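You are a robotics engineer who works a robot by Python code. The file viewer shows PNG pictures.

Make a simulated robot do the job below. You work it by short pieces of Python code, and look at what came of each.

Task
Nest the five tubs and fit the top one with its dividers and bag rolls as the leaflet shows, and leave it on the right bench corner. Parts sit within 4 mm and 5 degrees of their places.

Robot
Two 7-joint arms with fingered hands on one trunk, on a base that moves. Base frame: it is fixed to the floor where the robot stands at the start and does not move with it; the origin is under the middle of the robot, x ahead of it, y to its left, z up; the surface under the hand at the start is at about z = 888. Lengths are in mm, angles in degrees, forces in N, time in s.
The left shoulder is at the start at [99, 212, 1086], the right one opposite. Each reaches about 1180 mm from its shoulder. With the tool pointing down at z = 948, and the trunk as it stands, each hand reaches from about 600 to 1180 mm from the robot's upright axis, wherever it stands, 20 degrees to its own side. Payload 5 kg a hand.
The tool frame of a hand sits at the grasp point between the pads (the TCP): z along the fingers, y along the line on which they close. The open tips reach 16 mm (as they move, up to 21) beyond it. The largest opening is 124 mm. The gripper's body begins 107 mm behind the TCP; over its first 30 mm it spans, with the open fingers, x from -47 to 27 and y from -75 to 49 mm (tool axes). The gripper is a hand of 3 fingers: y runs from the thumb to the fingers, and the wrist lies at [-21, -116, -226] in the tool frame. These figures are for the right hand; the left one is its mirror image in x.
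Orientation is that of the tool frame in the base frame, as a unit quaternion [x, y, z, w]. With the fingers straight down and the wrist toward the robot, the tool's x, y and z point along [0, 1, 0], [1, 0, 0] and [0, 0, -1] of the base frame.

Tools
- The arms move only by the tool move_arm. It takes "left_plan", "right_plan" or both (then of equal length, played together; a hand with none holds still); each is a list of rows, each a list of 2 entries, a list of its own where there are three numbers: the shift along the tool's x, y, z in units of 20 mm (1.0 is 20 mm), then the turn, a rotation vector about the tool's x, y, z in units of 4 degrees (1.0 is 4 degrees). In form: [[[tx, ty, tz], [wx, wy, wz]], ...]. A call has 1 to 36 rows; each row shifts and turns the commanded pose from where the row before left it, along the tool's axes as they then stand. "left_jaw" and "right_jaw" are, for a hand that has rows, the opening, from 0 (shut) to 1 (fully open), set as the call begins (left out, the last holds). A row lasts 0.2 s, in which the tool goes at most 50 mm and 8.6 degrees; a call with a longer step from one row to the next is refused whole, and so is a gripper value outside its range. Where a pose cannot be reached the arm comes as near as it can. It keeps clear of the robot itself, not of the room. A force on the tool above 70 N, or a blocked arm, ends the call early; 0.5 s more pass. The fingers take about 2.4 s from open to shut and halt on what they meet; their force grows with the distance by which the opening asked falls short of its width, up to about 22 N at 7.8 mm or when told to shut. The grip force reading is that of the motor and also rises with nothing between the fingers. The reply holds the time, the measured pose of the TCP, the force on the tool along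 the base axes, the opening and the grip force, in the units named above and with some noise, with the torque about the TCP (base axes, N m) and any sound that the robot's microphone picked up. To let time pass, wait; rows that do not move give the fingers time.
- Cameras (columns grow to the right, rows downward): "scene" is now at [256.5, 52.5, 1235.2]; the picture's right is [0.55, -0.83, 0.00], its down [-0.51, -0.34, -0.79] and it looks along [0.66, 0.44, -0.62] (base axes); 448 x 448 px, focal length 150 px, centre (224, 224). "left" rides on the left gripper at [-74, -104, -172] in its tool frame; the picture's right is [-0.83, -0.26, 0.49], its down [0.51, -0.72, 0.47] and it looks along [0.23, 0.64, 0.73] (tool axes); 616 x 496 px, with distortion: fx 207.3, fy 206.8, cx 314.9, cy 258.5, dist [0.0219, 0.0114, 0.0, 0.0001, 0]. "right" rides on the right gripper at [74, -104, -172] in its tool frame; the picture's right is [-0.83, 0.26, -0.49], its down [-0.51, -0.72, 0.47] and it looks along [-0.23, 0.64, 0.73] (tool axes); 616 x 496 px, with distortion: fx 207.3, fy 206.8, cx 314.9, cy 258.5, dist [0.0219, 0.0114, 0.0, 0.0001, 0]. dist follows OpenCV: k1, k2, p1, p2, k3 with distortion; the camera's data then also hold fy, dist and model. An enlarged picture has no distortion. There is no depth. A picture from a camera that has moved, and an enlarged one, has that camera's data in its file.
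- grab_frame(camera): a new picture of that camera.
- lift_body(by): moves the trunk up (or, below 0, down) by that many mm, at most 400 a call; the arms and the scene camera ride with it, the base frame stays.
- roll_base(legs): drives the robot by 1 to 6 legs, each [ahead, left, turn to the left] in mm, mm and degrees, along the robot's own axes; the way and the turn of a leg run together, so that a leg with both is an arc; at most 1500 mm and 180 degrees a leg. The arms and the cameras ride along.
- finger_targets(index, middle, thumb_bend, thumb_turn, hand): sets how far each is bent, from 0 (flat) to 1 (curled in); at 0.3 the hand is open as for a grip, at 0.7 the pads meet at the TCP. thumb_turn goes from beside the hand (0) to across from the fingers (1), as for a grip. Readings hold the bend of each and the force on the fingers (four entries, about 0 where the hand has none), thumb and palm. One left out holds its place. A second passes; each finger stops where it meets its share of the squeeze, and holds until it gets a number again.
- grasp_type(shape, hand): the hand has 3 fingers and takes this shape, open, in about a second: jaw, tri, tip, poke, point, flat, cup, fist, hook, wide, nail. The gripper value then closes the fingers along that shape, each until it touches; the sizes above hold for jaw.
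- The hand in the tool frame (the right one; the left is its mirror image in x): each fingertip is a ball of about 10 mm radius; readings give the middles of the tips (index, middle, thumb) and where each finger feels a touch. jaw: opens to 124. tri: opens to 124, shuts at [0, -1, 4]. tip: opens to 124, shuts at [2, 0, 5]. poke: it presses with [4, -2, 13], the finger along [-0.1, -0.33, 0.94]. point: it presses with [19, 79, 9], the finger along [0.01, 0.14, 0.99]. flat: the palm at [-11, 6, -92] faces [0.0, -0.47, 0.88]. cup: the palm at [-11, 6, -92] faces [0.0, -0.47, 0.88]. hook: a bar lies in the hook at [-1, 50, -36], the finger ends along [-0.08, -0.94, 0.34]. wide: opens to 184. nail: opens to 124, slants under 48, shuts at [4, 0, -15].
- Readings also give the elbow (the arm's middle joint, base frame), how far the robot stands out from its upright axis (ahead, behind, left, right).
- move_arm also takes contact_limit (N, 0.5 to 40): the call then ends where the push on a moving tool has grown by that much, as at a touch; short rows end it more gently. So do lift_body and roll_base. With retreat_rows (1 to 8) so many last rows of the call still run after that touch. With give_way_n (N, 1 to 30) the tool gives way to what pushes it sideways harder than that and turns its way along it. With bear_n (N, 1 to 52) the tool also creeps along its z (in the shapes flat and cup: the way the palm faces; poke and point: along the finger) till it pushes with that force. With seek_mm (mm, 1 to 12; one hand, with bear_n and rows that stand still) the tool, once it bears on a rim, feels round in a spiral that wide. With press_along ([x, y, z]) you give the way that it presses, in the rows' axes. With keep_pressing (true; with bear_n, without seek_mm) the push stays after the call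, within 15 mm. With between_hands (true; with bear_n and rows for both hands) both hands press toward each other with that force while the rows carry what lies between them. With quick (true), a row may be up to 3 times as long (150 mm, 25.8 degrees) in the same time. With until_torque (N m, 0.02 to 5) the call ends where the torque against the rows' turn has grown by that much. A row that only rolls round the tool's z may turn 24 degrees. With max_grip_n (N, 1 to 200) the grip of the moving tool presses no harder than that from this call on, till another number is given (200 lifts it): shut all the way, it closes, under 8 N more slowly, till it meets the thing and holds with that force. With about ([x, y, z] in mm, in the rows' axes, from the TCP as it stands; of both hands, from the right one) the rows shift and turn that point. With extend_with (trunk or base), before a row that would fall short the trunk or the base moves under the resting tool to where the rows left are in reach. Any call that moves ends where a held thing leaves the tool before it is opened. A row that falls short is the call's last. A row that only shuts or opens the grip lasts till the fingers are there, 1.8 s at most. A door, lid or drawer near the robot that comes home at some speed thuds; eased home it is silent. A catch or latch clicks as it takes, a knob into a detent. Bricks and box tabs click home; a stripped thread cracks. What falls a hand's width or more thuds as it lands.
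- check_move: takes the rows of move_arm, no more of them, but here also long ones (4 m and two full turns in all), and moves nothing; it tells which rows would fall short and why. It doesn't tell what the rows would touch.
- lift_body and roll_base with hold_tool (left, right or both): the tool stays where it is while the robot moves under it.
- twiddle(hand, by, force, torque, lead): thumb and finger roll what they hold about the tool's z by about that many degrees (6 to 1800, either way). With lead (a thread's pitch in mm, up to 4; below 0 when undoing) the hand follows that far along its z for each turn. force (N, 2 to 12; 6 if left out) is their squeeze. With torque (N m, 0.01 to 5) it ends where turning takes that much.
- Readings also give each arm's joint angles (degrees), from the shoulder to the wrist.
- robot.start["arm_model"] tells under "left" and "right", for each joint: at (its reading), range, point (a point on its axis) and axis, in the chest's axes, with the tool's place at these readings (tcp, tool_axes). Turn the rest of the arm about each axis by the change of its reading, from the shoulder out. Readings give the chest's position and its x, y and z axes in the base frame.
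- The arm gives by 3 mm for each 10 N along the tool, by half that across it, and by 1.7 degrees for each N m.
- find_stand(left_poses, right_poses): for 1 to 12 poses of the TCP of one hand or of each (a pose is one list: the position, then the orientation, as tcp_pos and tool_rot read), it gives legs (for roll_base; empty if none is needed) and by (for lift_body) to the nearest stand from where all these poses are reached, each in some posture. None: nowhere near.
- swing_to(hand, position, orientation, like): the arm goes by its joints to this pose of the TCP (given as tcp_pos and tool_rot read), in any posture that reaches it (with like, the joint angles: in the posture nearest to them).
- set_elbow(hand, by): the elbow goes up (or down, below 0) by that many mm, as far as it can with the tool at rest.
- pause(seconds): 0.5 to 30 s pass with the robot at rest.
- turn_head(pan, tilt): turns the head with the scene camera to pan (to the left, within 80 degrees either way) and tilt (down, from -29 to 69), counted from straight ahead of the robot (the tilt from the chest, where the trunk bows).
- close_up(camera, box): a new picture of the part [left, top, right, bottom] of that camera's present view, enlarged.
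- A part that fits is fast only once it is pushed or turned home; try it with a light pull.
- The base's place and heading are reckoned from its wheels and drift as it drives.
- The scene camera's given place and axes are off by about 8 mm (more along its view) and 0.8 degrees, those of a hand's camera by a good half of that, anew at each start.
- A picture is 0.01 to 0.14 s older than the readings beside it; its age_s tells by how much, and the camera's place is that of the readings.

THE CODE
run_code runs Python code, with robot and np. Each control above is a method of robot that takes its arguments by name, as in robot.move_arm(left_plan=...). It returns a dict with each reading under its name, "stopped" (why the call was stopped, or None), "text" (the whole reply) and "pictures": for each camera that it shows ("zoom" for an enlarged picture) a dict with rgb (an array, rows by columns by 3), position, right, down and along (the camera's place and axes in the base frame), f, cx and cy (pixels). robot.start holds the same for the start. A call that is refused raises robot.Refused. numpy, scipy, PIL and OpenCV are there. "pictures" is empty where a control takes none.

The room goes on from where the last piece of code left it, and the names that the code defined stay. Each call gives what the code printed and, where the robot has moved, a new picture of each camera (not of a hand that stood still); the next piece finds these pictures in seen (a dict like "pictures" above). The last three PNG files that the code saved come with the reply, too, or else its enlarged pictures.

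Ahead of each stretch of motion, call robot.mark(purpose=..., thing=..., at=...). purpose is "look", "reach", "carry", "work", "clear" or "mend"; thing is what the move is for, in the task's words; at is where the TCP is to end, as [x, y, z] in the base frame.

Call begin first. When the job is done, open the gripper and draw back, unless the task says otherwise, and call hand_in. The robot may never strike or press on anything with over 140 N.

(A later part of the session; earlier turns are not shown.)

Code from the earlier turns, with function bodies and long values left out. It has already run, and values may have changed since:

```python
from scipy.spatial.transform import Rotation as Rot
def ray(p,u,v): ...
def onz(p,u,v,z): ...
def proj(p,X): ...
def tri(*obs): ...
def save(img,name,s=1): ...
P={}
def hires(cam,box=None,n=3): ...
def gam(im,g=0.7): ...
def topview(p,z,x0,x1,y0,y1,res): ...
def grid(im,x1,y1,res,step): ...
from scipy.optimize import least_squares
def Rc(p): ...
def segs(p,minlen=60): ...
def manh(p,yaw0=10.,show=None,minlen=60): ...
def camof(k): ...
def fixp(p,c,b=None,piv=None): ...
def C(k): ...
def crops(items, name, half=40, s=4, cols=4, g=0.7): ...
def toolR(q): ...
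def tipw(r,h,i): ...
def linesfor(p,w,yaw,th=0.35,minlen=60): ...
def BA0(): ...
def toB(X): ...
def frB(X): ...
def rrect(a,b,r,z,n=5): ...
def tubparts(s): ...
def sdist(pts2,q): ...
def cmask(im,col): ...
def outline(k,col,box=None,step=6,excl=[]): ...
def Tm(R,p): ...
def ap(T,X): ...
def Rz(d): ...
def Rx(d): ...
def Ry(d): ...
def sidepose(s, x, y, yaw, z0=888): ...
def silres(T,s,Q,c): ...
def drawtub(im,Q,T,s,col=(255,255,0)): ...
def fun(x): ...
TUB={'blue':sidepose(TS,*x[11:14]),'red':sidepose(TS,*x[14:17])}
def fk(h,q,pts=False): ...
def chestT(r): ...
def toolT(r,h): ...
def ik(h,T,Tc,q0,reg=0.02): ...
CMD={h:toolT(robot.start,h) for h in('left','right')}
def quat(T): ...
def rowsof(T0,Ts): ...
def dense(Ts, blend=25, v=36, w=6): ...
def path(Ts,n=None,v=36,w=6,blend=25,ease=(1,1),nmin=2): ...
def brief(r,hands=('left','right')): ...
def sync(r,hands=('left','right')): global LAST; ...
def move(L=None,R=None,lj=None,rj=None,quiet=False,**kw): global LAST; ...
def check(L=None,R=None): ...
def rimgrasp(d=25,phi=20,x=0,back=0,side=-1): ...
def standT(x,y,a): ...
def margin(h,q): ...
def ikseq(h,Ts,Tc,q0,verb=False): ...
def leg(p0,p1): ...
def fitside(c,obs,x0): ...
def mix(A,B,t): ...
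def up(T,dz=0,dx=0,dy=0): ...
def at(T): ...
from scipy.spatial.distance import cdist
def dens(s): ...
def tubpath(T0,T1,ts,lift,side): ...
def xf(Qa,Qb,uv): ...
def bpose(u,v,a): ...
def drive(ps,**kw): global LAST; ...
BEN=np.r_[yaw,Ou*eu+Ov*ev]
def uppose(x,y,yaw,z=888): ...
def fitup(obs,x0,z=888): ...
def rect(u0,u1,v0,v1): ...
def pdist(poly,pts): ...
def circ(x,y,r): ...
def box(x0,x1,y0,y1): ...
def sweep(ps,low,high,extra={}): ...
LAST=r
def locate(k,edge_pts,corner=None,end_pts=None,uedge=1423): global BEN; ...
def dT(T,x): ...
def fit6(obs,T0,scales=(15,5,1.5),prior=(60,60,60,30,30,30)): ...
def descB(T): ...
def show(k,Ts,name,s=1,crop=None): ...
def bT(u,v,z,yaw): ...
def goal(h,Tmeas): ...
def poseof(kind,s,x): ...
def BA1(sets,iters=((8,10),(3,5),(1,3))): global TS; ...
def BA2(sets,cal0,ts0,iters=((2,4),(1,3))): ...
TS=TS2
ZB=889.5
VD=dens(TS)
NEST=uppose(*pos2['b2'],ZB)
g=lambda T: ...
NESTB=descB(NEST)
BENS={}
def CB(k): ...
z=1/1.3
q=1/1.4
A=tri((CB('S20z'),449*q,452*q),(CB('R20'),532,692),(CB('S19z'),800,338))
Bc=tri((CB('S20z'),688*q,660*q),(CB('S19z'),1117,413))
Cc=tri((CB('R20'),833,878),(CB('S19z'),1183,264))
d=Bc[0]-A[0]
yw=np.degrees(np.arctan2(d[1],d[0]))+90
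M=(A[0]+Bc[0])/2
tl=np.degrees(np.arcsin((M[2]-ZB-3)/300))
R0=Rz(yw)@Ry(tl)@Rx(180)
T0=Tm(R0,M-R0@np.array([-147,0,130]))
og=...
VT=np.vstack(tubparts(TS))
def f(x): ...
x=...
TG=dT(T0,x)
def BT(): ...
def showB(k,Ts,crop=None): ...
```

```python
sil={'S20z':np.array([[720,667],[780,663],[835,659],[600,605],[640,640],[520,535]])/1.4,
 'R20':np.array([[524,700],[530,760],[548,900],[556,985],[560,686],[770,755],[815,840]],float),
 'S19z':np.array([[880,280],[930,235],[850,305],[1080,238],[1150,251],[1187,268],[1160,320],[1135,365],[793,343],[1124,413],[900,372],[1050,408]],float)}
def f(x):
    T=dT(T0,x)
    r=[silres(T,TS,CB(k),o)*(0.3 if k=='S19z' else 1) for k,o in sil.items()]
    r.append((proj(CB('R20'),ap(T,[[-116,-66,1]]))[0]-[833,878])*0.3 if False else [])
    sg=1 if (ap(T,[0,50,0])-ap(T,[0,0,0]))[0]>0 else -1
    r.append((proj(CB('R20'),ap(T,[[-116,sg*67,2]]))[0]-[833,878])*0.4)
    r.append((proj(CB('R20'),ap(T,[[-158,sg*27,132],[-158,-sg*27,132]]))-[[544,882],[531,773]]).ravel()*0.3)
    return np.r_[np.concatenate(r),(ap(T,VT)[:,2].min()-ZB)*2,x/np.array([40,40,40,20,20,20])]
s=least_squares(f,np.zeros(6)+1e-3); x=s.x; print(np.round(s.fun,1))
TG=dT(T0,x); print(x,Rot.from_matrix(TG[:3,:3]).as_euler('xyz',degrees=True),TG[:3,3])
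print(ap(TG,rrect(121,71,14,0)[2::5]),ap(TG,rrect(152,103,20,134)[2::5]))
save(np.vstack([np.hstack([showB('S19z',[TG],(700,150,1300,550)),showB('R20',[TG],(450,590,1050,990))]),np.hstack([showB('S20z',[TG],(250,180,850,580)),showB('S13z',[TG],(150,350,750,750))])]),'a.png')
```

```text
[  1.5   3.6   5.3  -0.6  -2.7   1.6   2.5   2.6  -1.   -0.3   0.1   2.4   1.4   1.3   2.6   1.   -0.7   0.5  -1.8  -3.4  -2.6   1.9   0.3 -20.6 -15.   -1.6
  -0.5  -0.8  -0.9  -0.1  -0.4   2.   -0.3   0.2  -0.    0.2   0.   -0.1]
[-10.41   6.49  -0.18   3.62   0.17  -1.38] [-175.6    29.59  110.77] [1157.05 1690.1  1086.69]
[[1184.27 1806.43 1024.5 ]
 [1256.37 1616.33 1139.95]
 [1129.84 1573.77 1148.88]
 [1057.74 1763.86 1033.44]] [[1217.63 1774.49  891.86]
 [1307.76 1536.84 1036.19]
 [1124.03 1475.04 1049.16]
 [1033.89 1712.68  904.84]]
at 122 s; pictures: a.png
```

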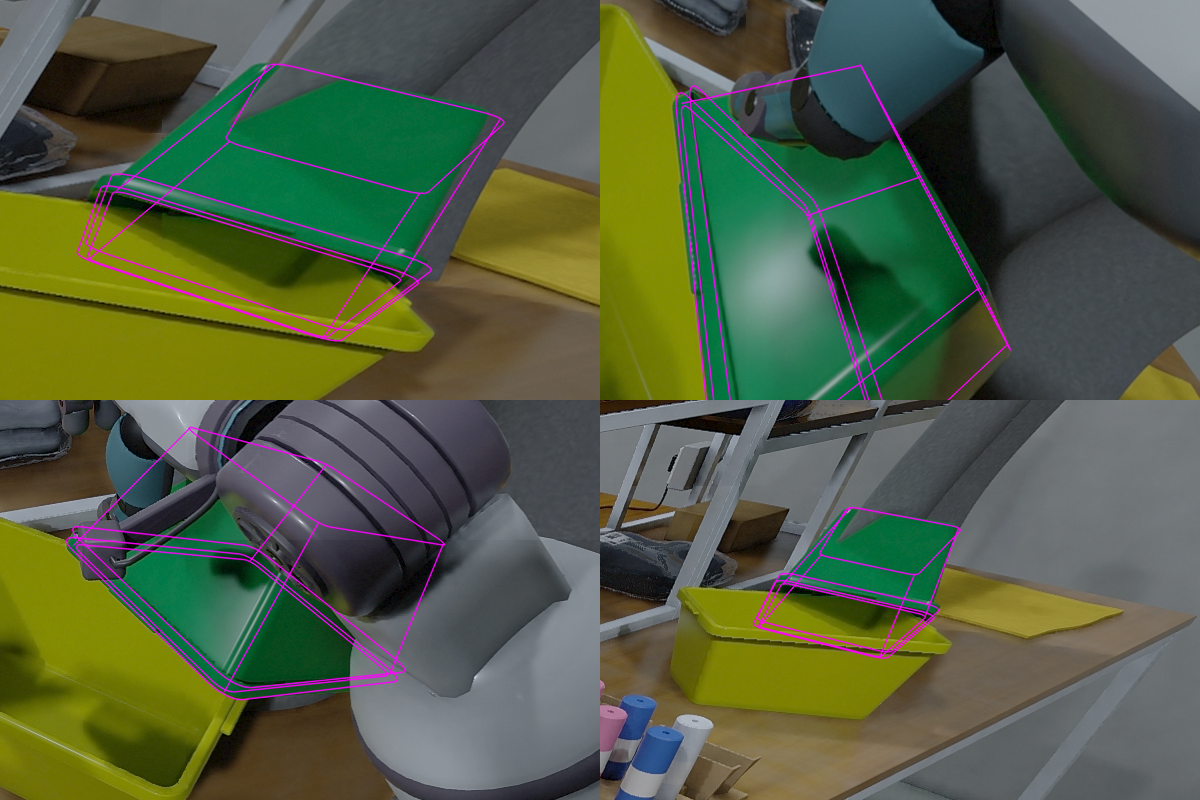

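```python
TGb=TG.copy(); TUB['green']=BT()@TG
B=standT(*LAST['robot x, y, heading']); Tc=chestT(LAST)
sg=1 if (TUB['green'][:3,1]@B[:3,0])>0 else -1
if sg>0: TUB['green']=TUB['green']@Tm(Rz(180),[0,0,0])   # far wall = -y wall of the tub
WG=Tm(Rz(180),[0,0,25])@Tm(np.eye(3),[0,0,0])   # tool in tub frame: y toward the -y wall
Gw=TUB['green']@WG; print(descB(Gw),Gw[:3,1]@B[:3,0])
def rel(X): return ap(np.linalg.inv(B),X)
def hoT(x,y,z,tilt,yaw): return B@Tm(Rz(yaw-90)@Rx(-(90-tilt)),[x,y,z])
GT2=rimgrasp(d=24,phi=22)
for cfg in [(520,40,1100,15,0),(520,40,1120,25,0),(560,40,1150,25,15),(500,60,1100,20,20),(540,0,1130,35,0)]:
    T=hoT(*cfg); print(cfg,'low',ap(T,VT)[:,2].min().round())
    seq=[CMD['right'],Gw@Tm(np.eye(3),[0,0,-70]),Gw,up(Gw,100),mix(up(Gw,100),T@WG,0.33),mix(up(Gw,100),T@WG,0.66),T@WG]
    for q,e,pts in ikseq('right',seq,Tc,LAST['right_joint angles'])[-1:]: print('  R',np.round(q),round(e,1),np.round(rel(pts[3])),np.round(rel(pts[5])))
    for q,e,pts in ikseq('left',[CMD['left'],mix(CMD['left'],T@GT2,0.5),T@rimgrasp(phi=22,back=50),T@GT2],Tc,LAST['left_joint angles'])[-2:]: print('  L',np.round(q),round(e,1),np.round(rel(pts[3])),np.round(rel(pts[5])))
print(check(R=seq[1:]))
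```

```text
(array([1159.62, 1677.91, 1065.02]), array([175.6 , -29.59, -69.23])) 0.9484830683596647
(520, 40, 1100, 15, 0) low 1032.0
  R [  2.  -5. -26. 114.  10.  43. -33.] 0.0 [ -46. -155.  871.] [356.  19. 936.]
  L [ 100.   26.  -65.   88.   90. -115.   62.] 0.0 [ 478.  398. 1317.] [ 714.   61. 1482.]
  L [  98.   29.  -65.   97.   91. -114.   68.] 0.0 [ 466.  420. 1300.] [ 670.   61. 1461.]
(520, 40, 1120, 25, 0) low 1057.0
  R [  7.  -2. -28. 110.  10.  52. -33.] 0.0 [  -4. -179.  863.] [387.  19. 930.]
  L [ 102.   29.  -62.   98.   86. -115.   67.] 0.0 [ 470.  417. 1331.] [ 645.   61. 1530.]
  L [  99.   31.  -62.  106.   87. -114.   72.] 0.0 [ 460.  435. 1312.] [ 605.   61. 1501.]
(560, 40, 1150, 25, 15) low 1087.0
  R [ 18.   9. -33. 110.  22.  48. -28.] 0.0 [  83. -264.  867.] [437. -15. 960.]
  L [ 107.   30.  -64.   93.   87. -115.   76.] 0.0 [ 463.  430. 1364.] [ 675.   93. 1560.]
  L [ 104.   32.  -65.  100.   89. -114.   82.] 0.0 [ 457.  443. 1347.] [ 637.   83. 1531.]
(500, 60, 1100, 20, 20) low 1034.0
  R [  -4.  -23.   -9.  113.  141.  -54. -154.] 0.0 [-76. -17. 915.] [367. -11. 923.]
  L [  99.   37.  -62.  102.   90. -115.   84.] 0.0 [ 435.  479. 1311.] [ 643.  135. 1497.]
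  L [  97.   38.  -62.  109.   91. -113.   90.] 0.0 [ 427.  487. 1296.] [ 603.  120. 1472.]
(540, 0, 1130, 35, 0) low 1073.0
  R [ 13.   3. -26. 106.  10.  62. -29.] 0.0 [  48. -215.  861.] [442. -21. 920.]
  L [ 103.   25.  -60.  103.   79. -115.   71.] 0.0 [ 481.  392. 1340.] [ 592.   21. 1555.]
  L [ 100.   27.  -61.  110.   79. -114.   76.] 0.0 [ 474.  407. 1318.] [ 557.   21. 1520.]
every row is in reach
right fingertips at the last pose, as now bent (base frame): [[1415.0, 1218.0, 1175.0], [1409.0, 1240.0, 1176.0], [1376.0, 1213.0, 1118.0]]
at 122 s; pictures: scene
```

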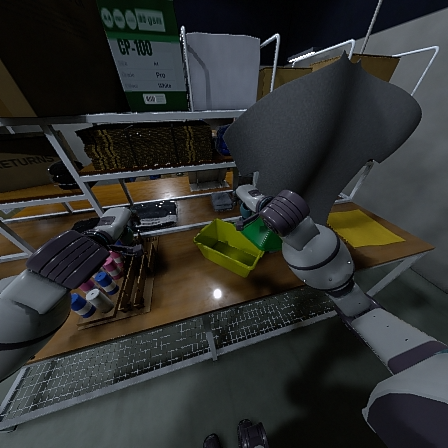

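```python
preG=Gw@Tm(np.eye(3),[0,0,-75])
w1=mix(CMD['right'],preG,0.55); w1[:3,3]=frB([1185,1600,1222])
w2=preG@Tm(np.eye(3),[0,0,-45])
full=path([CMD['right'],w1,w2,preG],v=25,w=5,blend=25)
tipsW=np.array([[9,102,-19],[-16,102,-19],[0,-102,-19.]])
VDg=ap(TUB['green'],np.vstack([VD,box(-110,110,-60,60)@np.eye(2,3)]))
print([round(cdist(ap(T,tipsW),VDg).min()) for T in full]); print([np.round(toB(T[:3,3])) for T in full[:8]]); print(check(R=full)[:60])
robot.mark(purpose='reach',thing='green tub',at=at(preG))
r=robot.grasp_type(shape='wide',hand='right'); LAST=r; print(r['right_fingertips'],r['right_grip_width'])
r=move(R=full[:7],contact_limit=8)
```

```text
[114, 109, 99, 89, 78, 72, 74, 76, 81, 89, 97, 106, 112, 106, 90, 79, 75]
[array([1209., 1473., 1186.]), array([1207., 1487., 1190.]), array([1202., 1509., 1196.]), array([1198., 1531., 1202.]), array([1194., 1553., 1209.]), array([1190., 1575., 1215.]), array([1185., 1597., 1218.]), array([1180., 1619., 1215.])]
every row is in reach
right fingertips at the last pose, as 
[[8.0, 99.7, -19.1], [-16.9, 97.0, -14.5], [-0.8, -100.8, -16.4]] 175.6
t 128.8 stopped: None | base [1935.6, 1379.4, -163.4] out [768.0, 260.0, 645.0, 640.0] trunk [-524.0, 39.0]
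  right tcp [1217.0, 1504.3, 1214.0] off [ 0.35  1.03 -4.14] 0.3deg F [-0.4, -0.5, -0.7] M [0.02, -0.03, 0.03] w 183.6 gf 0.1 ff [0.0, 0.0, 0.0, 0.0, 0.1, 0.1]
    q [43.2, 44.2, 5.0, 121.4, 59.5, -85.5, 21.9] elbow [1563.3, 1836.5, 1056.2] tips [[7.9, 100.9, -18.8], [-15.5, 102.5, -17.5], [-0.2, -103.7, -19.0]]
  * right joints allow a turn about the tool's z of [130.0, -200.0]
at 129 s; pictures: scene, right
```

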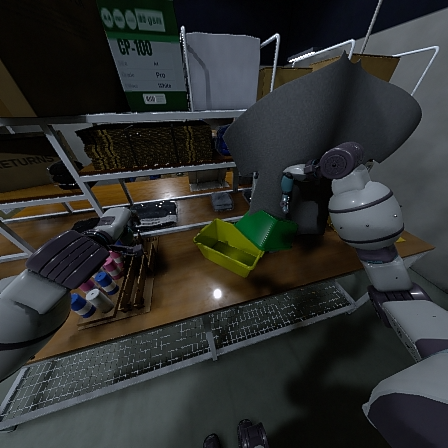

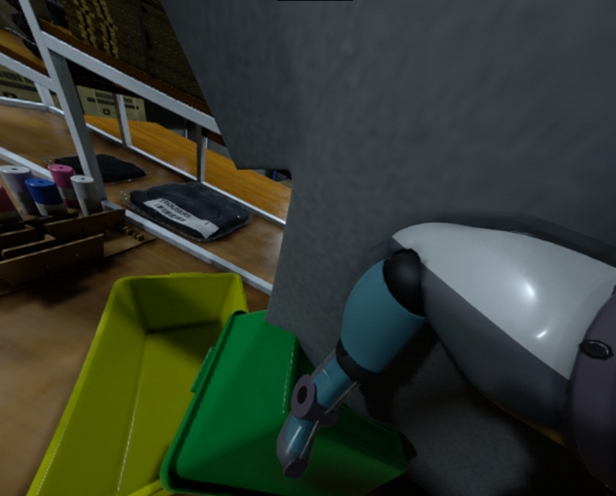

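```python
P['S21']=hires('scene',box=[190,195,310,285],n=2); P['R21']=hires('right',n=2)
for k in['S21','R21']: BENS[k]=BEN.copy()
im1=showB('S21',[TGb]); im2=showB('R21',[TGb],(250,550,950,993))
save(gam(P['S21'],0.55),'a.png',1.3); save(im1,'b.png',1.3); save(im2,'c.png',1.5)
```

```text
at 129 s; pictures: a.png, b.png, c.png
```

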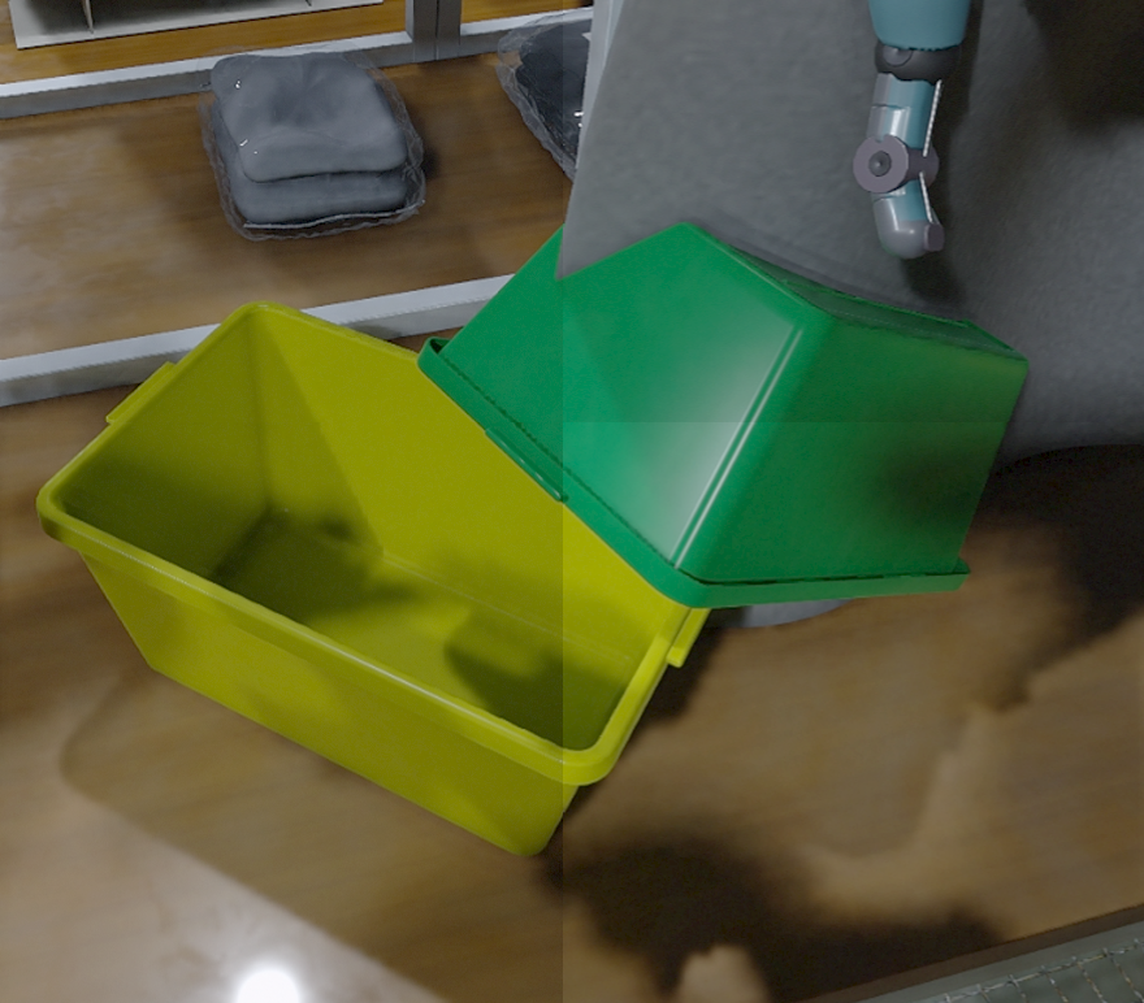

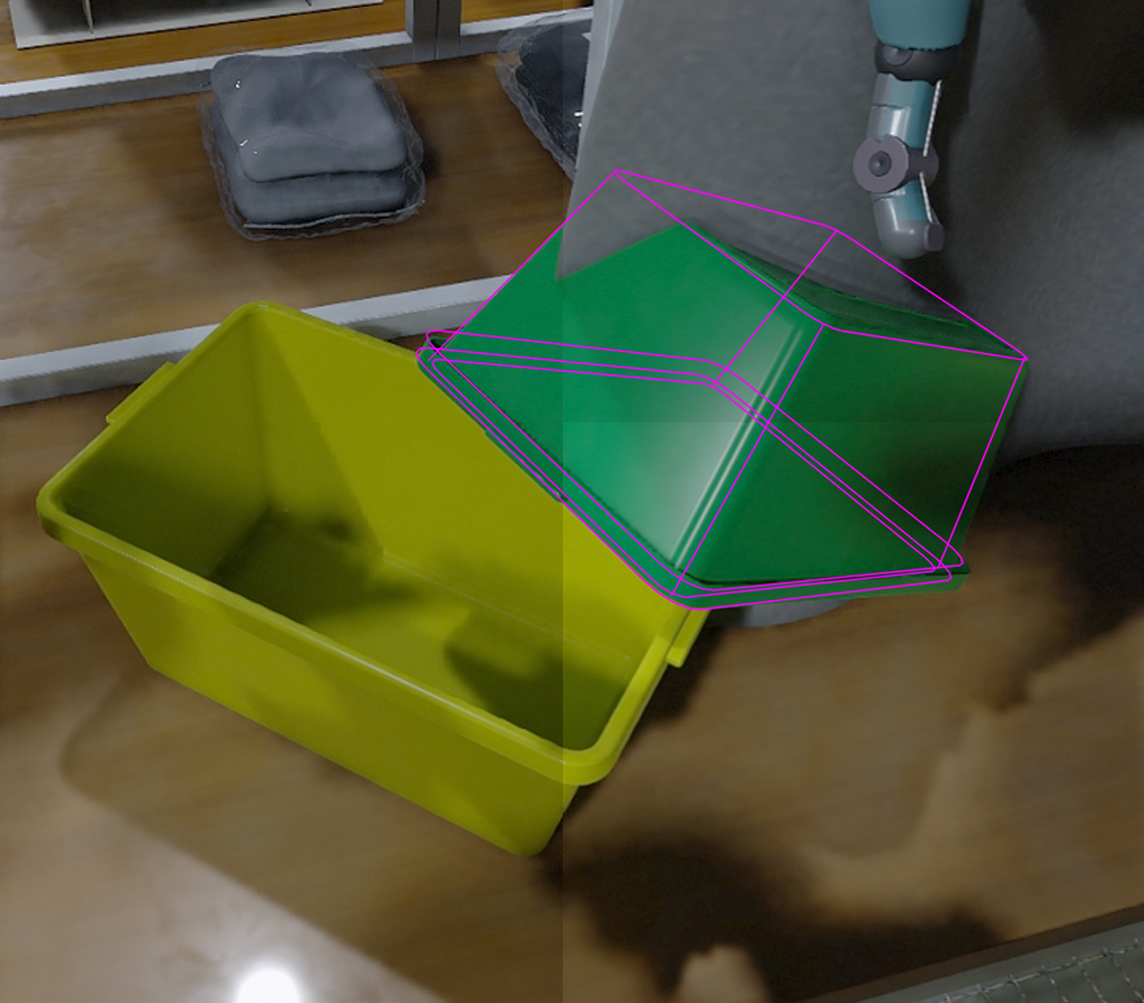

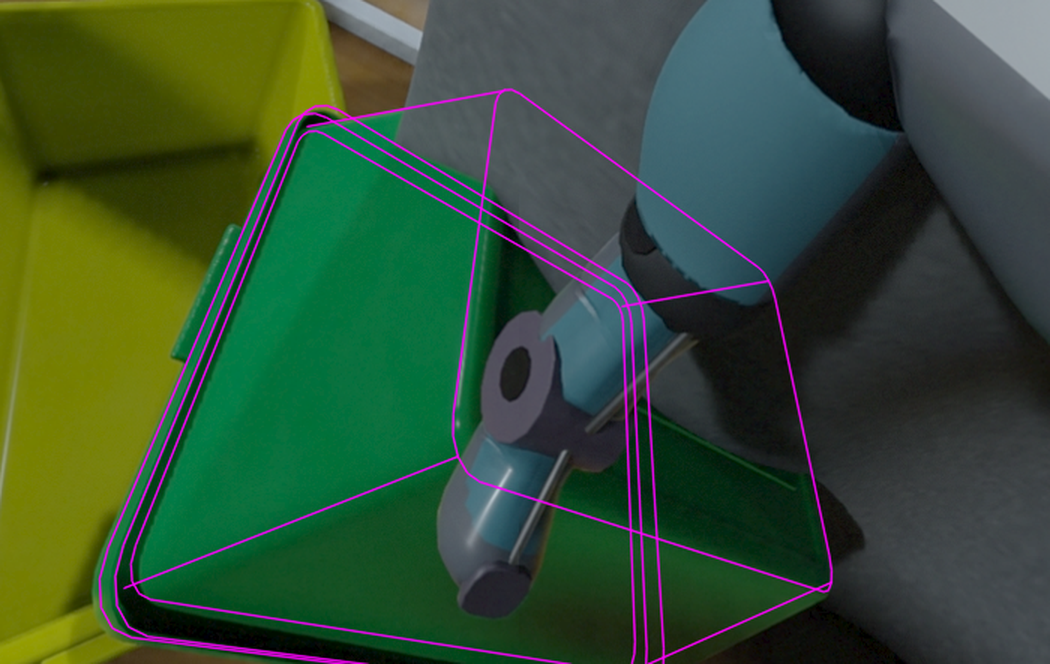

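```python
sil2={'S21':np.array([[420,362],[430,340],[470,320],[550,240],[470,417],[600,528],[660,592],[700,608],[800,601],[900,594],[958,589],[969,570],[975,525],[1005,440],[1027,366]])/1.3,
'R21':np.array([[295,122],[262,185],[150,455],[95,590],[380,115],[833,585],[780,622],[730,648]])/1.5+[250,550],
'R20':sil['R20']}
T1=TGb.copy()
def f(x):
    T=dT(T1,x)
    return np.r_[np.concatenate([silres(T,TS,CB(k),o) for k,o in sil2.items()]),(ap(T,VT)[:,2].min()-ZB)*1,x/10]
s=least_squares(f,np.zeros(6)+1e-3,loss='soft_l1'); print(s.x,np.round(s.fun,1))
TGb=dT(T1,s.x); print(Rot.from_matrix(TGb[:3,:3]).as_euler('xyz',degrees=True),TGb[:3,3])
TUB['green']=BT()@TGb
if TUB['green'][:3,1]@B[:3,0]>0: TUB['green']=TUB['green']@Tm(Rz(180),[0,0,0])
WG=Tm(Rz(180),[0,0,30]); Gw=TUB['green']@WG
R=path([CMD['right'],Gw@Tm(np.eye(3),[0,0,-115]),Gw@Tm(np.eye(3),[0,0,-50]),Gw],v=22,w=5,blend=25)
VDg=ap(TUB['green'],np.vstack([VD,box(-110,110,-60,60)@np.eye(2,3)]))
print([round(cdist(ap(T,tipsW),VDg).min()) for T in R]); t=check(R=R); print(t[:60])
```

```text
[ 0.97  1.07  2.3  -1.77 -0.74  1.41] [ 0.  -0.7  1.7  0.4  1.5 -4.7  0.6  1.5  1.2  0.8  0.7  0.   4.3  2.9 -1.1  0.5  0.7 -3.2 -0.5  1.5  2.7 -0.9 -0.3 -0.3  0.5 -1.2  0.7  4.   3.2 -0.4 -0.1
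  0.1  0.1  0.2 -0.2 -0.1  0.1]
[-178.16   30.4   109.2 ] [1158.   1690.11 1084.15]
[72, 70, 73, 79, 86, 93, 100, 102, 91, 72, 53, 37, 31, 30, 28]
every row is in reach
right fingertips at the last pose, as
at 129 s; pictures: scene
```

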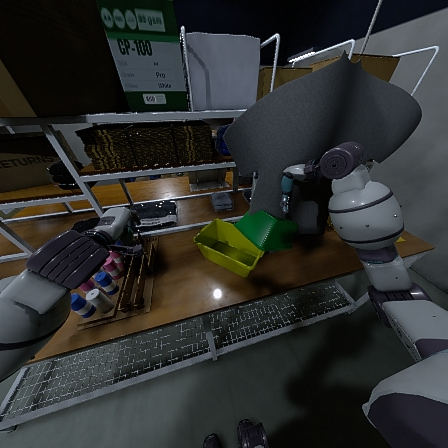

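```python
robot.mark(purpose='reach',thing='green tub',at=at(Gw))
r=move(R=R)
if not r['stopped'] and np.linalg.norm(r['right_wrist_force'])<3:
    r=move(R=[CMD['right']],rj=0.55)
P['S22']=hires('scene',box=[190,175,330,285],n=2); save(gam(P['S22'],0.55),'a.png',1.2)
print(ap(np.linalg.inv(TUB['green'])@toolT(r,'right'),np.array(r['right_fingertips'])))
```

```text
t 132.1 stopped: None | base [1935.6, 1379.5, -163.4] out [805.0, 260.0, 644.0, 670.0] trunk [-524.0, 39.0]
  right tcp [1173.0, 1573.2, 1057.9] off [ 0.25  1.05 -0.39] 0.5deg F [0.5, 1.7, 3.0] M [0.11, -0.09, 0.07] w 183.6 gf 0.1 ff [0.0, 0.1, 0.0, 0.0, 2.6, 0.1]
    q [39.6, 42.3, 5.6, 94.0, 77.9, -87.6, -0.1] elbow [1582.0, 1829.8, 1033.5] tips [[7.9, 100.9, -18.8], [-15.5, 102.5, -17.5], [0.2, -103.4, -20.1]]
  * right_touch [None, None, [-0.9, -68.3, -28.7]]
  * right joints allow a turn about the tool's z of [200.0, -150.0]
[[  -7.9   -99.99   10.98]
 [  15.49 -101.78   12.28]
 [   1.45  104.24   10.03]]
at 132 s; pictures: scene, right, a.png
```

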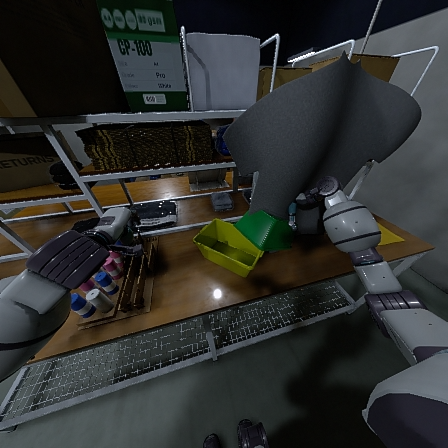

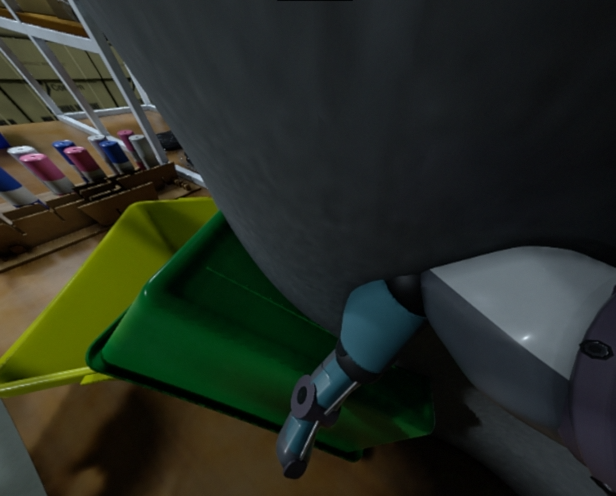

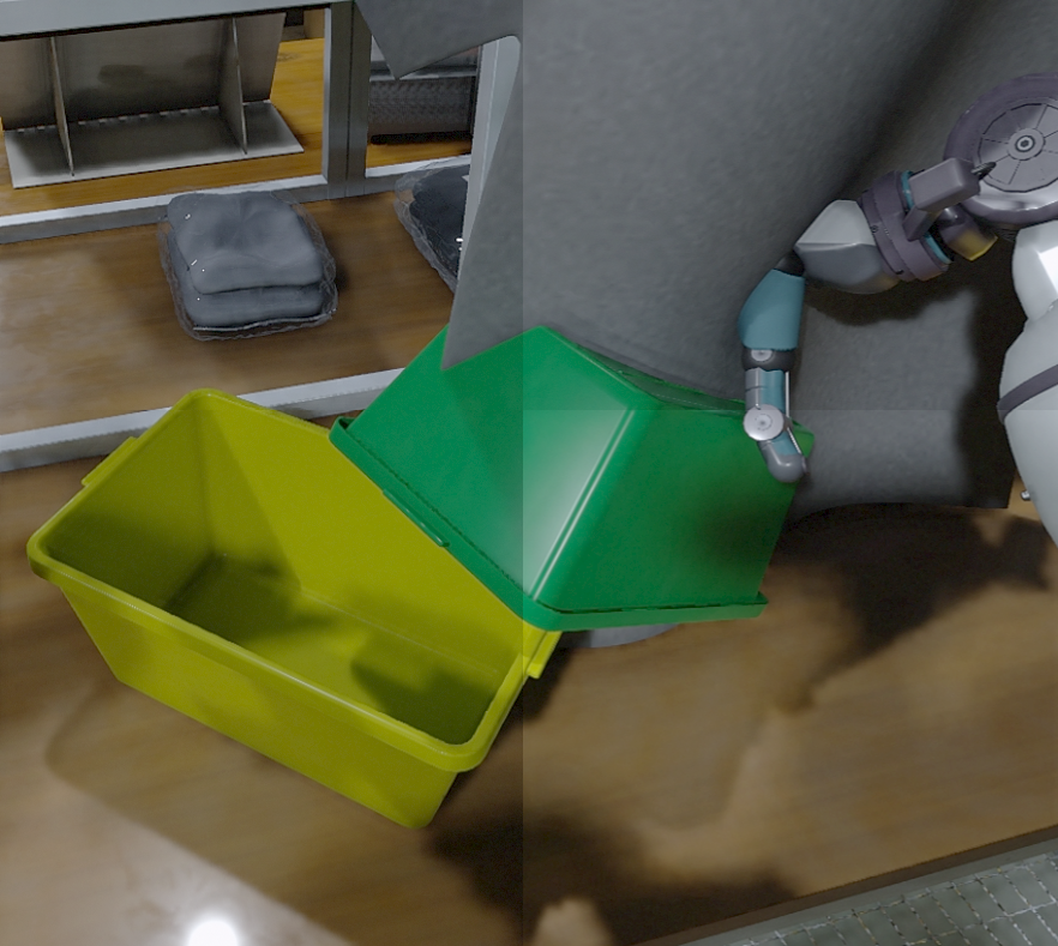

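```python
CAMT=np.linalg.inv(toolT(LAST,'right'))@Tm(Rc(seen['right']),seen['right']['position']); print(CAMT)
def onx(k,u,v,x,Tt):
    o,d=ray(C(k),u,v); Ti=np.linalg.inv(Tt); o=ap(Ti,o); d=Ti[:3,:3]@d
    return o+d*(x-o[0])/d[0]
def toolof(k): return Tm(Rc(P[k]),P[k]['position'])@np.linalg.inv(CAMT)
# right hand seen from the side by the left hand's or head camera, and the thumb in its own camera
Tt=toolof('R21')
for n,uv,x in [('tip',(250+490/1.5,550+545/1.5),0),('IP',(250+515/1.5,550+372/1.5),14),('MCP',(250+690/1.5,550+275/1.5),0)]: print('wide',n,onx('R21',*uv,x,Tt))
Tt=toolof('R0')
for n,uv,x in [('tip',(672/.8,910/.8),0),('IP',(684/.8,853/.8),14),('MCP',(795/.8,795/.8),0)]: print('open',n,onx('R0',*uv,x,Tt))
Tt=toolof('R5')
for n,uv,x in [('IP',(601,693),14),('MCP',(690,700),0)]: print('52',n,onx('R5',*uv,x,Tt))
for n,uv,x in [('tip',(787,462),0),('IP',(763,423),14),('MCP',(768,350),0),('base',(790,268),0)]: print('S22',n,onx('S22',uv[0]/1.2,uv[1]/1.2,x,toolT(LAST,'right')))
for n,uv,x in [('tip',(232,374),0),('IP',(227,341),-14),('MCP',(212,270),0),('base',(190,175),0),('ftip',(393,362),-9),('DIP',(384,342),-22),('PIP',(366,302),-22),('fMCP',(317,235),-9)]: print('S0 left',n,onx('S0',*uv,x,toolT(robot.start,'left')))
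```

```text
[[  -0.83   -0.51   -0.23   73.07]
 [   0.26   -0.72    0.64 -102.01]
 [  -0.49    0.47    0.73 -174.18]
 [   0.      0.      0.      1.  ]]
wide tip [   0.   -105.29  -25.32]
wide IP [ 14.   -80.67 -45.29]
wide MCP [  0.   -60.93 -74.86]
open tip [  0.   -75.35  -0.52]
open IP [ 14.   -65.26 -28.94]
open MCP [  0.   -47.45 -58.53]
52 IP [ 14.   -48.06 -29.73]
52 MCP [  0.   -50.14 -63.44]
S22 tip [   0.   -101.43  -22.02]
S22 IP [ 14.   -81.56 -35.68]
S22 MCP [  0.   -52.96 -72.02]
S22 base [   0.    -35.62 -119.81]
S0 left tip [  0.   -71.5   -0.42]
S0 left IP [-14.   -67.55 -23.8 ]
S0 left MCP [  0.   -48.86 -69.21]
S0 left base [   0.    -33.35 -123.46]
S0 left ftip [-9.   71.37  1.79]
S0 left DIP [-22.    61.36 -16.41]
S0 left PIP [-22.    56.63 -48.2 ]
S0 left fMCP [ -9.    39.86 -94.95]
at 132 s; pictures: none, as the robot has not moved
```

```python
WG=Tm(Rz(180),[0,0,16]); Gw=TUB['green']@WG
R=path([CMD['right'],Gw],n=3)
robot.mark(purpose='reach',thing='green tub',at=at(Gw))
r=move(R=R+[Gw]*5,rj=0.6)
P['S22']=hires('scene',box=[190,175,330,285],n=2); save(gam(P['S22'],0.55),'a.png',1.2)
print(ap(np.linalg.inv(TUB['green'])@toolT(r,'right'),np.array(r['right_fingertips'])))
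```

```text
t 134.1 stopped: None | base [1935.5, 1379.4, -163.4] out [783.0, 260.0, 645.0, 677.0] trunk [-524.0, 39.0]
  right tcp [1168.6, 1580.0, 1070.2] off [-0.42  1.81 -0.16] 0.5deg F [-0.6, 1.5, 2.1] M [0.11, -0.12, 0.13] w 153.9 gf 5.0 ff [0.0, 1.9, 0.1, 0.1, 3.7, 0.0]
    q [40.6, 43.0, 5.7, 93.5, 78.6, -88.4, -0.1] elbow [1572.7, 1831.8, 1040.4] tips [[8.6, 75.3, 1.5], [-15.6, 69.5, 4.9], [0.5, -97.9, -15.0]]
  * left_mean force [-0.06, 0.13, -0.26]
  * right_mean force [-0.21, 0.35, 0.7]
  * right_touch [None, [-15.8, 61.1, 7.3], [0.1, -83.3, -13.0]]
  * right joints allow a turn about the tool's z of [200.0, -100.0]
[[ -7.64 -74.56  16.61]
 [ 16.6  -68.96  20.03]
 [  1.86  98.6    0.41]]
at 134 s; pictures: scene, right, a.png
```

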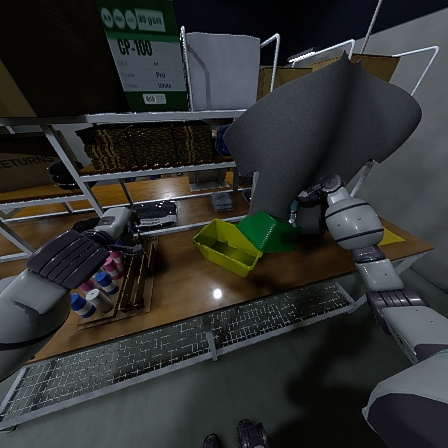

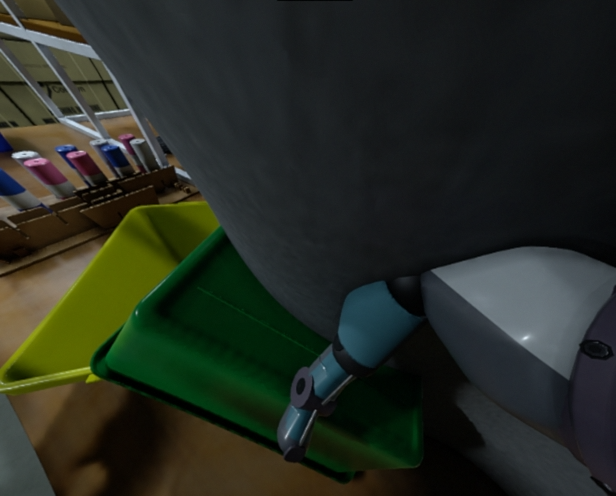

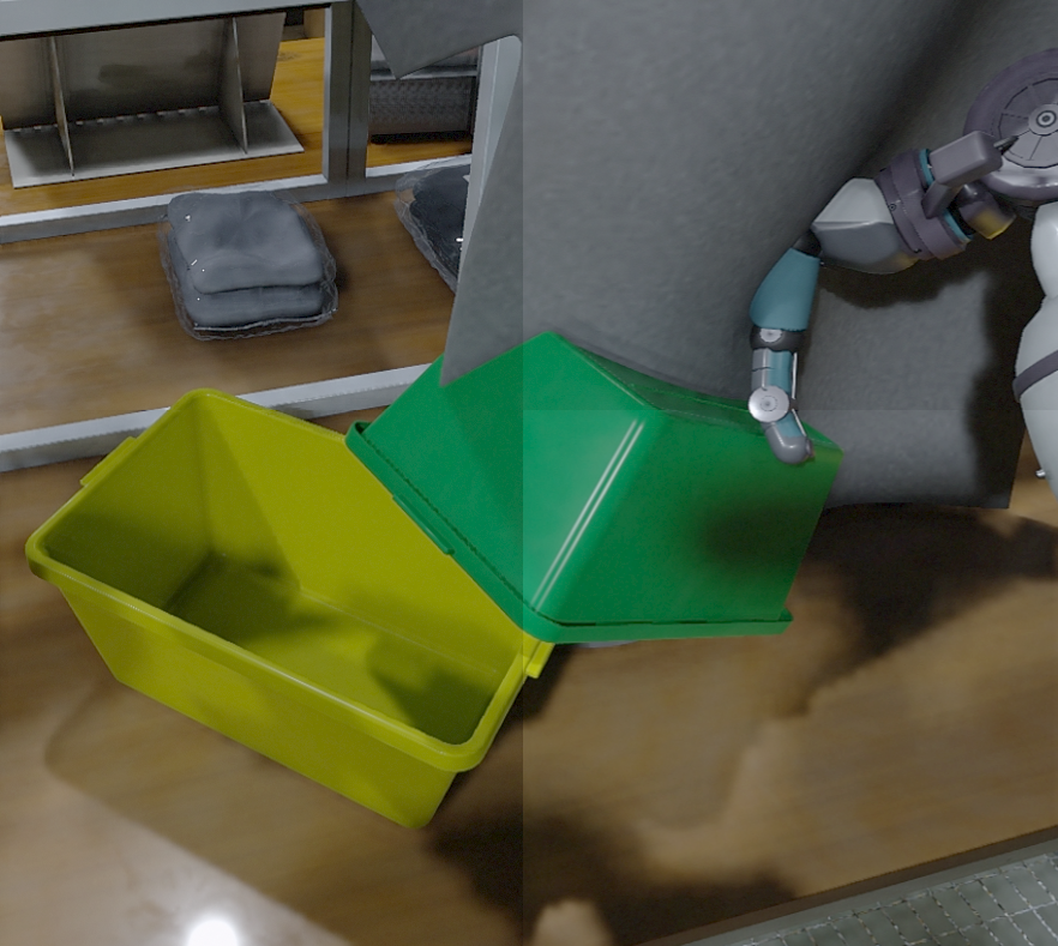

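```python
print(r['right_bend'])
P['R22']=hires('right',n=2)
for k in['S22','R22']: BENS[k]=BEN.copy()
og=outline('S22','green',(270,260,720,550),excl=[(360,260,690,378),(620,330,690,392)])
orr=outline('R22','green',(150,420,900,993),excl=[(400,400,900,800),(530,700,680,930)])
T1=TGb.copy()
def f(x):
    T=dT(T1,x)
    return np.r_[silres(T,TS,CB('S22'),og),silres(T,TS,CB('R22'),orr)*0.7,np.repeat(ap(T,VT)[:,2].min()-ZB,10),x/15]
x=np.zeros(6)
for fs in(10,3,1.5):
    s=least_squares(f,x+1e-3,loss='cauchy',f_scale=fs); x=s.x
print(x,np.median(np.abs(s.fun))); TGb=dT(T1,x)
TUB['green']=BT()@TGb
if TUB['green'][:3,1]@B[:3,0]>0: TUB['green']=TUB['green']@Tm(Rz(180),[0,0,0])
D=np.linalg.inv(TUB['green'])@toolT(LAST,'right'); print(D)
print(ap(D,np.array(LAST['right_fingertips'])),ap(D,np.array([[-15.8,61.1,7.3],[0.1,-83.3,-13.0]])))
save(showB('S22',[TGb]),'a.png'); save(showB('R22',[TGb],(100,400,1000,993)),'b.png')
```

```text
[0.3, 0.31, 0.0, 1.0]
[ 1.15 14.59 -0.6   1.9   1.37  2.89] 0.6451865419662681
[[ -1.    -0.06  -0.02  -0.66]
 [  0.06  -1.     0.03 -13.38]
 [ -0.03   0.03   1.    16.29]
 [  0.     0.     0.     1.  ]]
[[-13.7  -87.97  19.88]
 [ 10.71 -83.47  23.72]
 [  4.95  83.85  -1.71]] [[ 11.35 -75.03  25.86]
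 [  4.44  69.33   0.75]]
at 134 s; pictures: a.png, b.png
```

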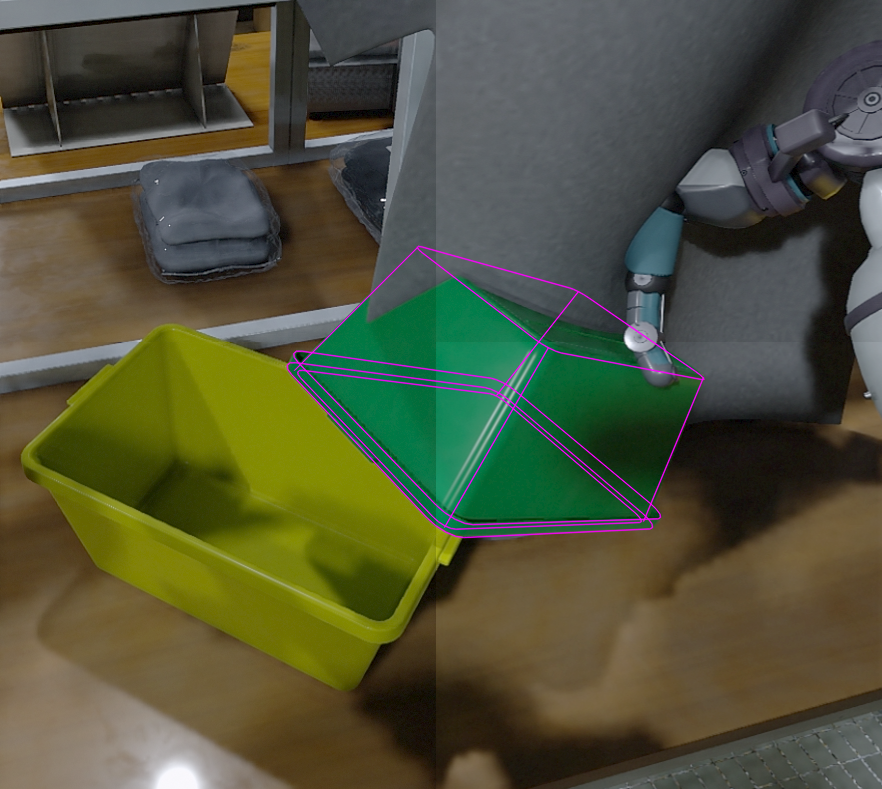

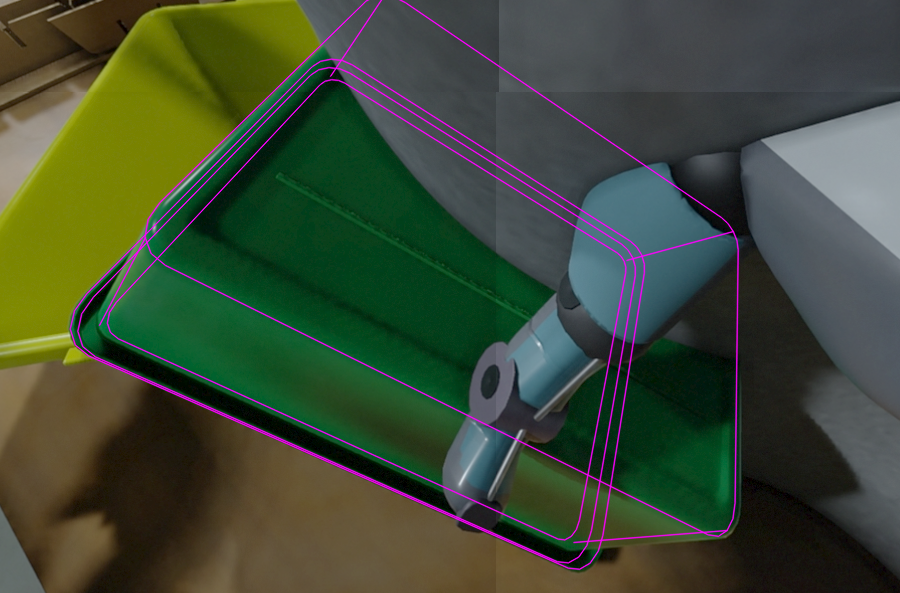

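```python
WG=Tm(Rz(180),[0,2,16]); Gw=TUB['green']@WG
robot.mark(purpose='mend',thing='green tub',at=at(Gw))
G=goal('right',Gw)
r=move(R=[CMD['right']]+path([CMD['right'],G],n=3),rj=1.0)
r=move(R=[CMD['right']],rj=0.45)
print(r['right_bend'])
print(ap(np.linalg.inv(TUB['green'])@toolT(r,'right'),np.array(r['right_fingertips'])))
```

```text
t 136.5 stopped: None | base [1935.6, 1379.4, -163.4] out [790.0, 260.0, 645.0, 673.0] trunk [-524.0, 39.0]
  right tcp [1180.8, 1587.8, 1069.1] off [-0.92  1.13 -0.67] 0.5deg F [-0.1, -0.4, 0.2] M [0.0, 0.01, 0.01] w 183.4 gf 0.0 ff [0.0, 0.0, 0.0, 0.1, 0.0, 0.0]
    q [36.6, 43.8, 8.4, 98.0, 76.7, -86.6, 3.9] elbow [1596.5, 1846.0, 1035.2] tips [[8.3, 100.3, -19.0], [-16.1, 102.5, -18.2], [1.0, -103.3, -19.5]]
  * right joints allow a turn about the tool's z of [180.0, -160.0]
t 138.2 stopped: None | base [1935.6, 1379.4, -163.4] out [772.0, 260.0, 645.0, 674.0] trunk [-524.0, 39.0]
  right tcp [1180.8, 1587.4, 1069.3] off [-0.92  0.73 -0.47] 0.6deg F [-0.8, 1.2, 2.5] M [-0.1, 0.21, -0.1] w 140.1 gf 21.5 ff [17.2, 7.6, 0.0, 0.1, 23.1, 0.1]
    q [36.5, 43.8, 8.5, 98.1, 76.6, -86.4, 3.8] elbow [1600.2, 1846.9, 1035.5] tips [[9.1, 77.5, -0.4], [-16.1, 77.9, 1.0], [1.3, -82.3, -3.4]]
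  * left_mean force [-0.12, -0.19, 0.0]
  * right_mean force [-0.76, 0.04, 1.1]
  * right_touch [[8.5, 70.9, -6.9], [-15.1, 71.3, 2.6], [0.9, -75.1, -2.2]]
  * right joints allow a turn about the tool's z of [180.0, -160.0]
[0.28, 0.27, 0.06, 0.98]
[[ -9.45 -76.59  15.89]
 [ 15.74 -76.99  17.38]
 [ -1.67  83.22  13.59]]
at 138 s; pictures: scene, right
```

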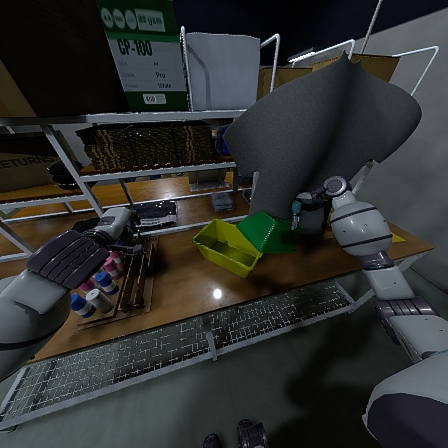

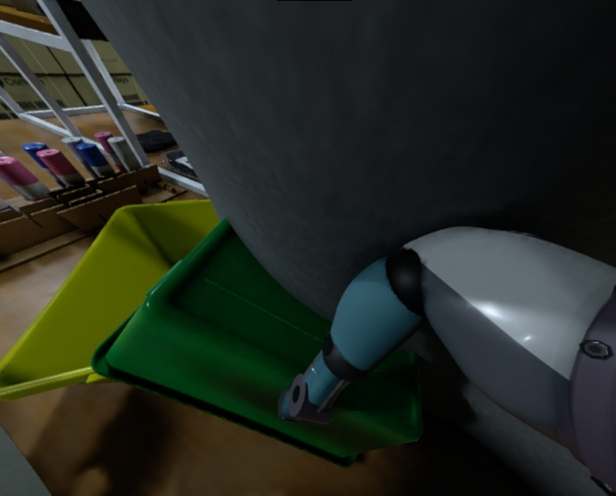

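```python
WGi=np.linalg.inv(WG)
def tubB(u,v,z,yaw,tilt): # tilt: -90 opening down, 0 forward, 90 up
    return bT(u,v,z,yaw)@Tm(Rx(-(90-tilt)),[0,0,0])
T1=tubB(1270,1600,1235,97,-78)
R=path([CMD['right'],up(CMD['right'],70,*(Rz(BEN[0])[:2,:2]@[4,10])),goal('right',T1@WG)],v=22,w=4.5,blend=25)
VY=ap(TUB['yellow'],VD)
print([ (round(cdist(ap(T@WGi,VD),VY).min()),int(ap(T@WGi,VT)[:,2].min())) for T in R]); t=check(R=R); print(t[:60])
if t.startswith('every'):
    robot.mark(purpose='carry',thing='green tub',at=at(R[-1]))
    r=move(R=R)
```

```text
[(6, 894), (16, 907), (32, 927), (46, 947), (54, 965), (56, 980), (56, 995), (55, 1010), (56, 1026), (56, 1042), (57, 1058), (58, 1072), (59, 1080), (59, 1082)]
every row is in reach
right fingertips at the last pose, as 
t 141.7 stopped: None | base [1935.6, 1379.4, -163.4] out [685.0, 260.0, 644.0, 693.0] trunk [-524.0, 39.0]
  right tcp [1296.7, 1530.1, 1217.5] off [-0.2   2.03 -1.24] 0.5deg F [-0.9, -0.5, -2.2] M [0.03, -0.02, 0.01] w 138.9 gf 22.2 ff [19.8, 7.4, 0.0, 0.0, 27.1, 0.1]
    q [42.3, 53.3, 1.9, 135.4, 53.8, -96.0, 30.8] elbow [1579.6, 1891.4, 1103.6] tips [[9.1, 77.5, -0.4], [-14.8, 78.1, 0.9], [1.5, -81.1, -3.3]]
  * right_touch [[9.9, 69.8, -9.0], [-14.7, 71.0, 2.8], [0.9, -75.5, -1.9]]
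  * right joints allow a turn about the tool's z of [110.0, -220.0]
at 142 s; pictures: scene, right
```

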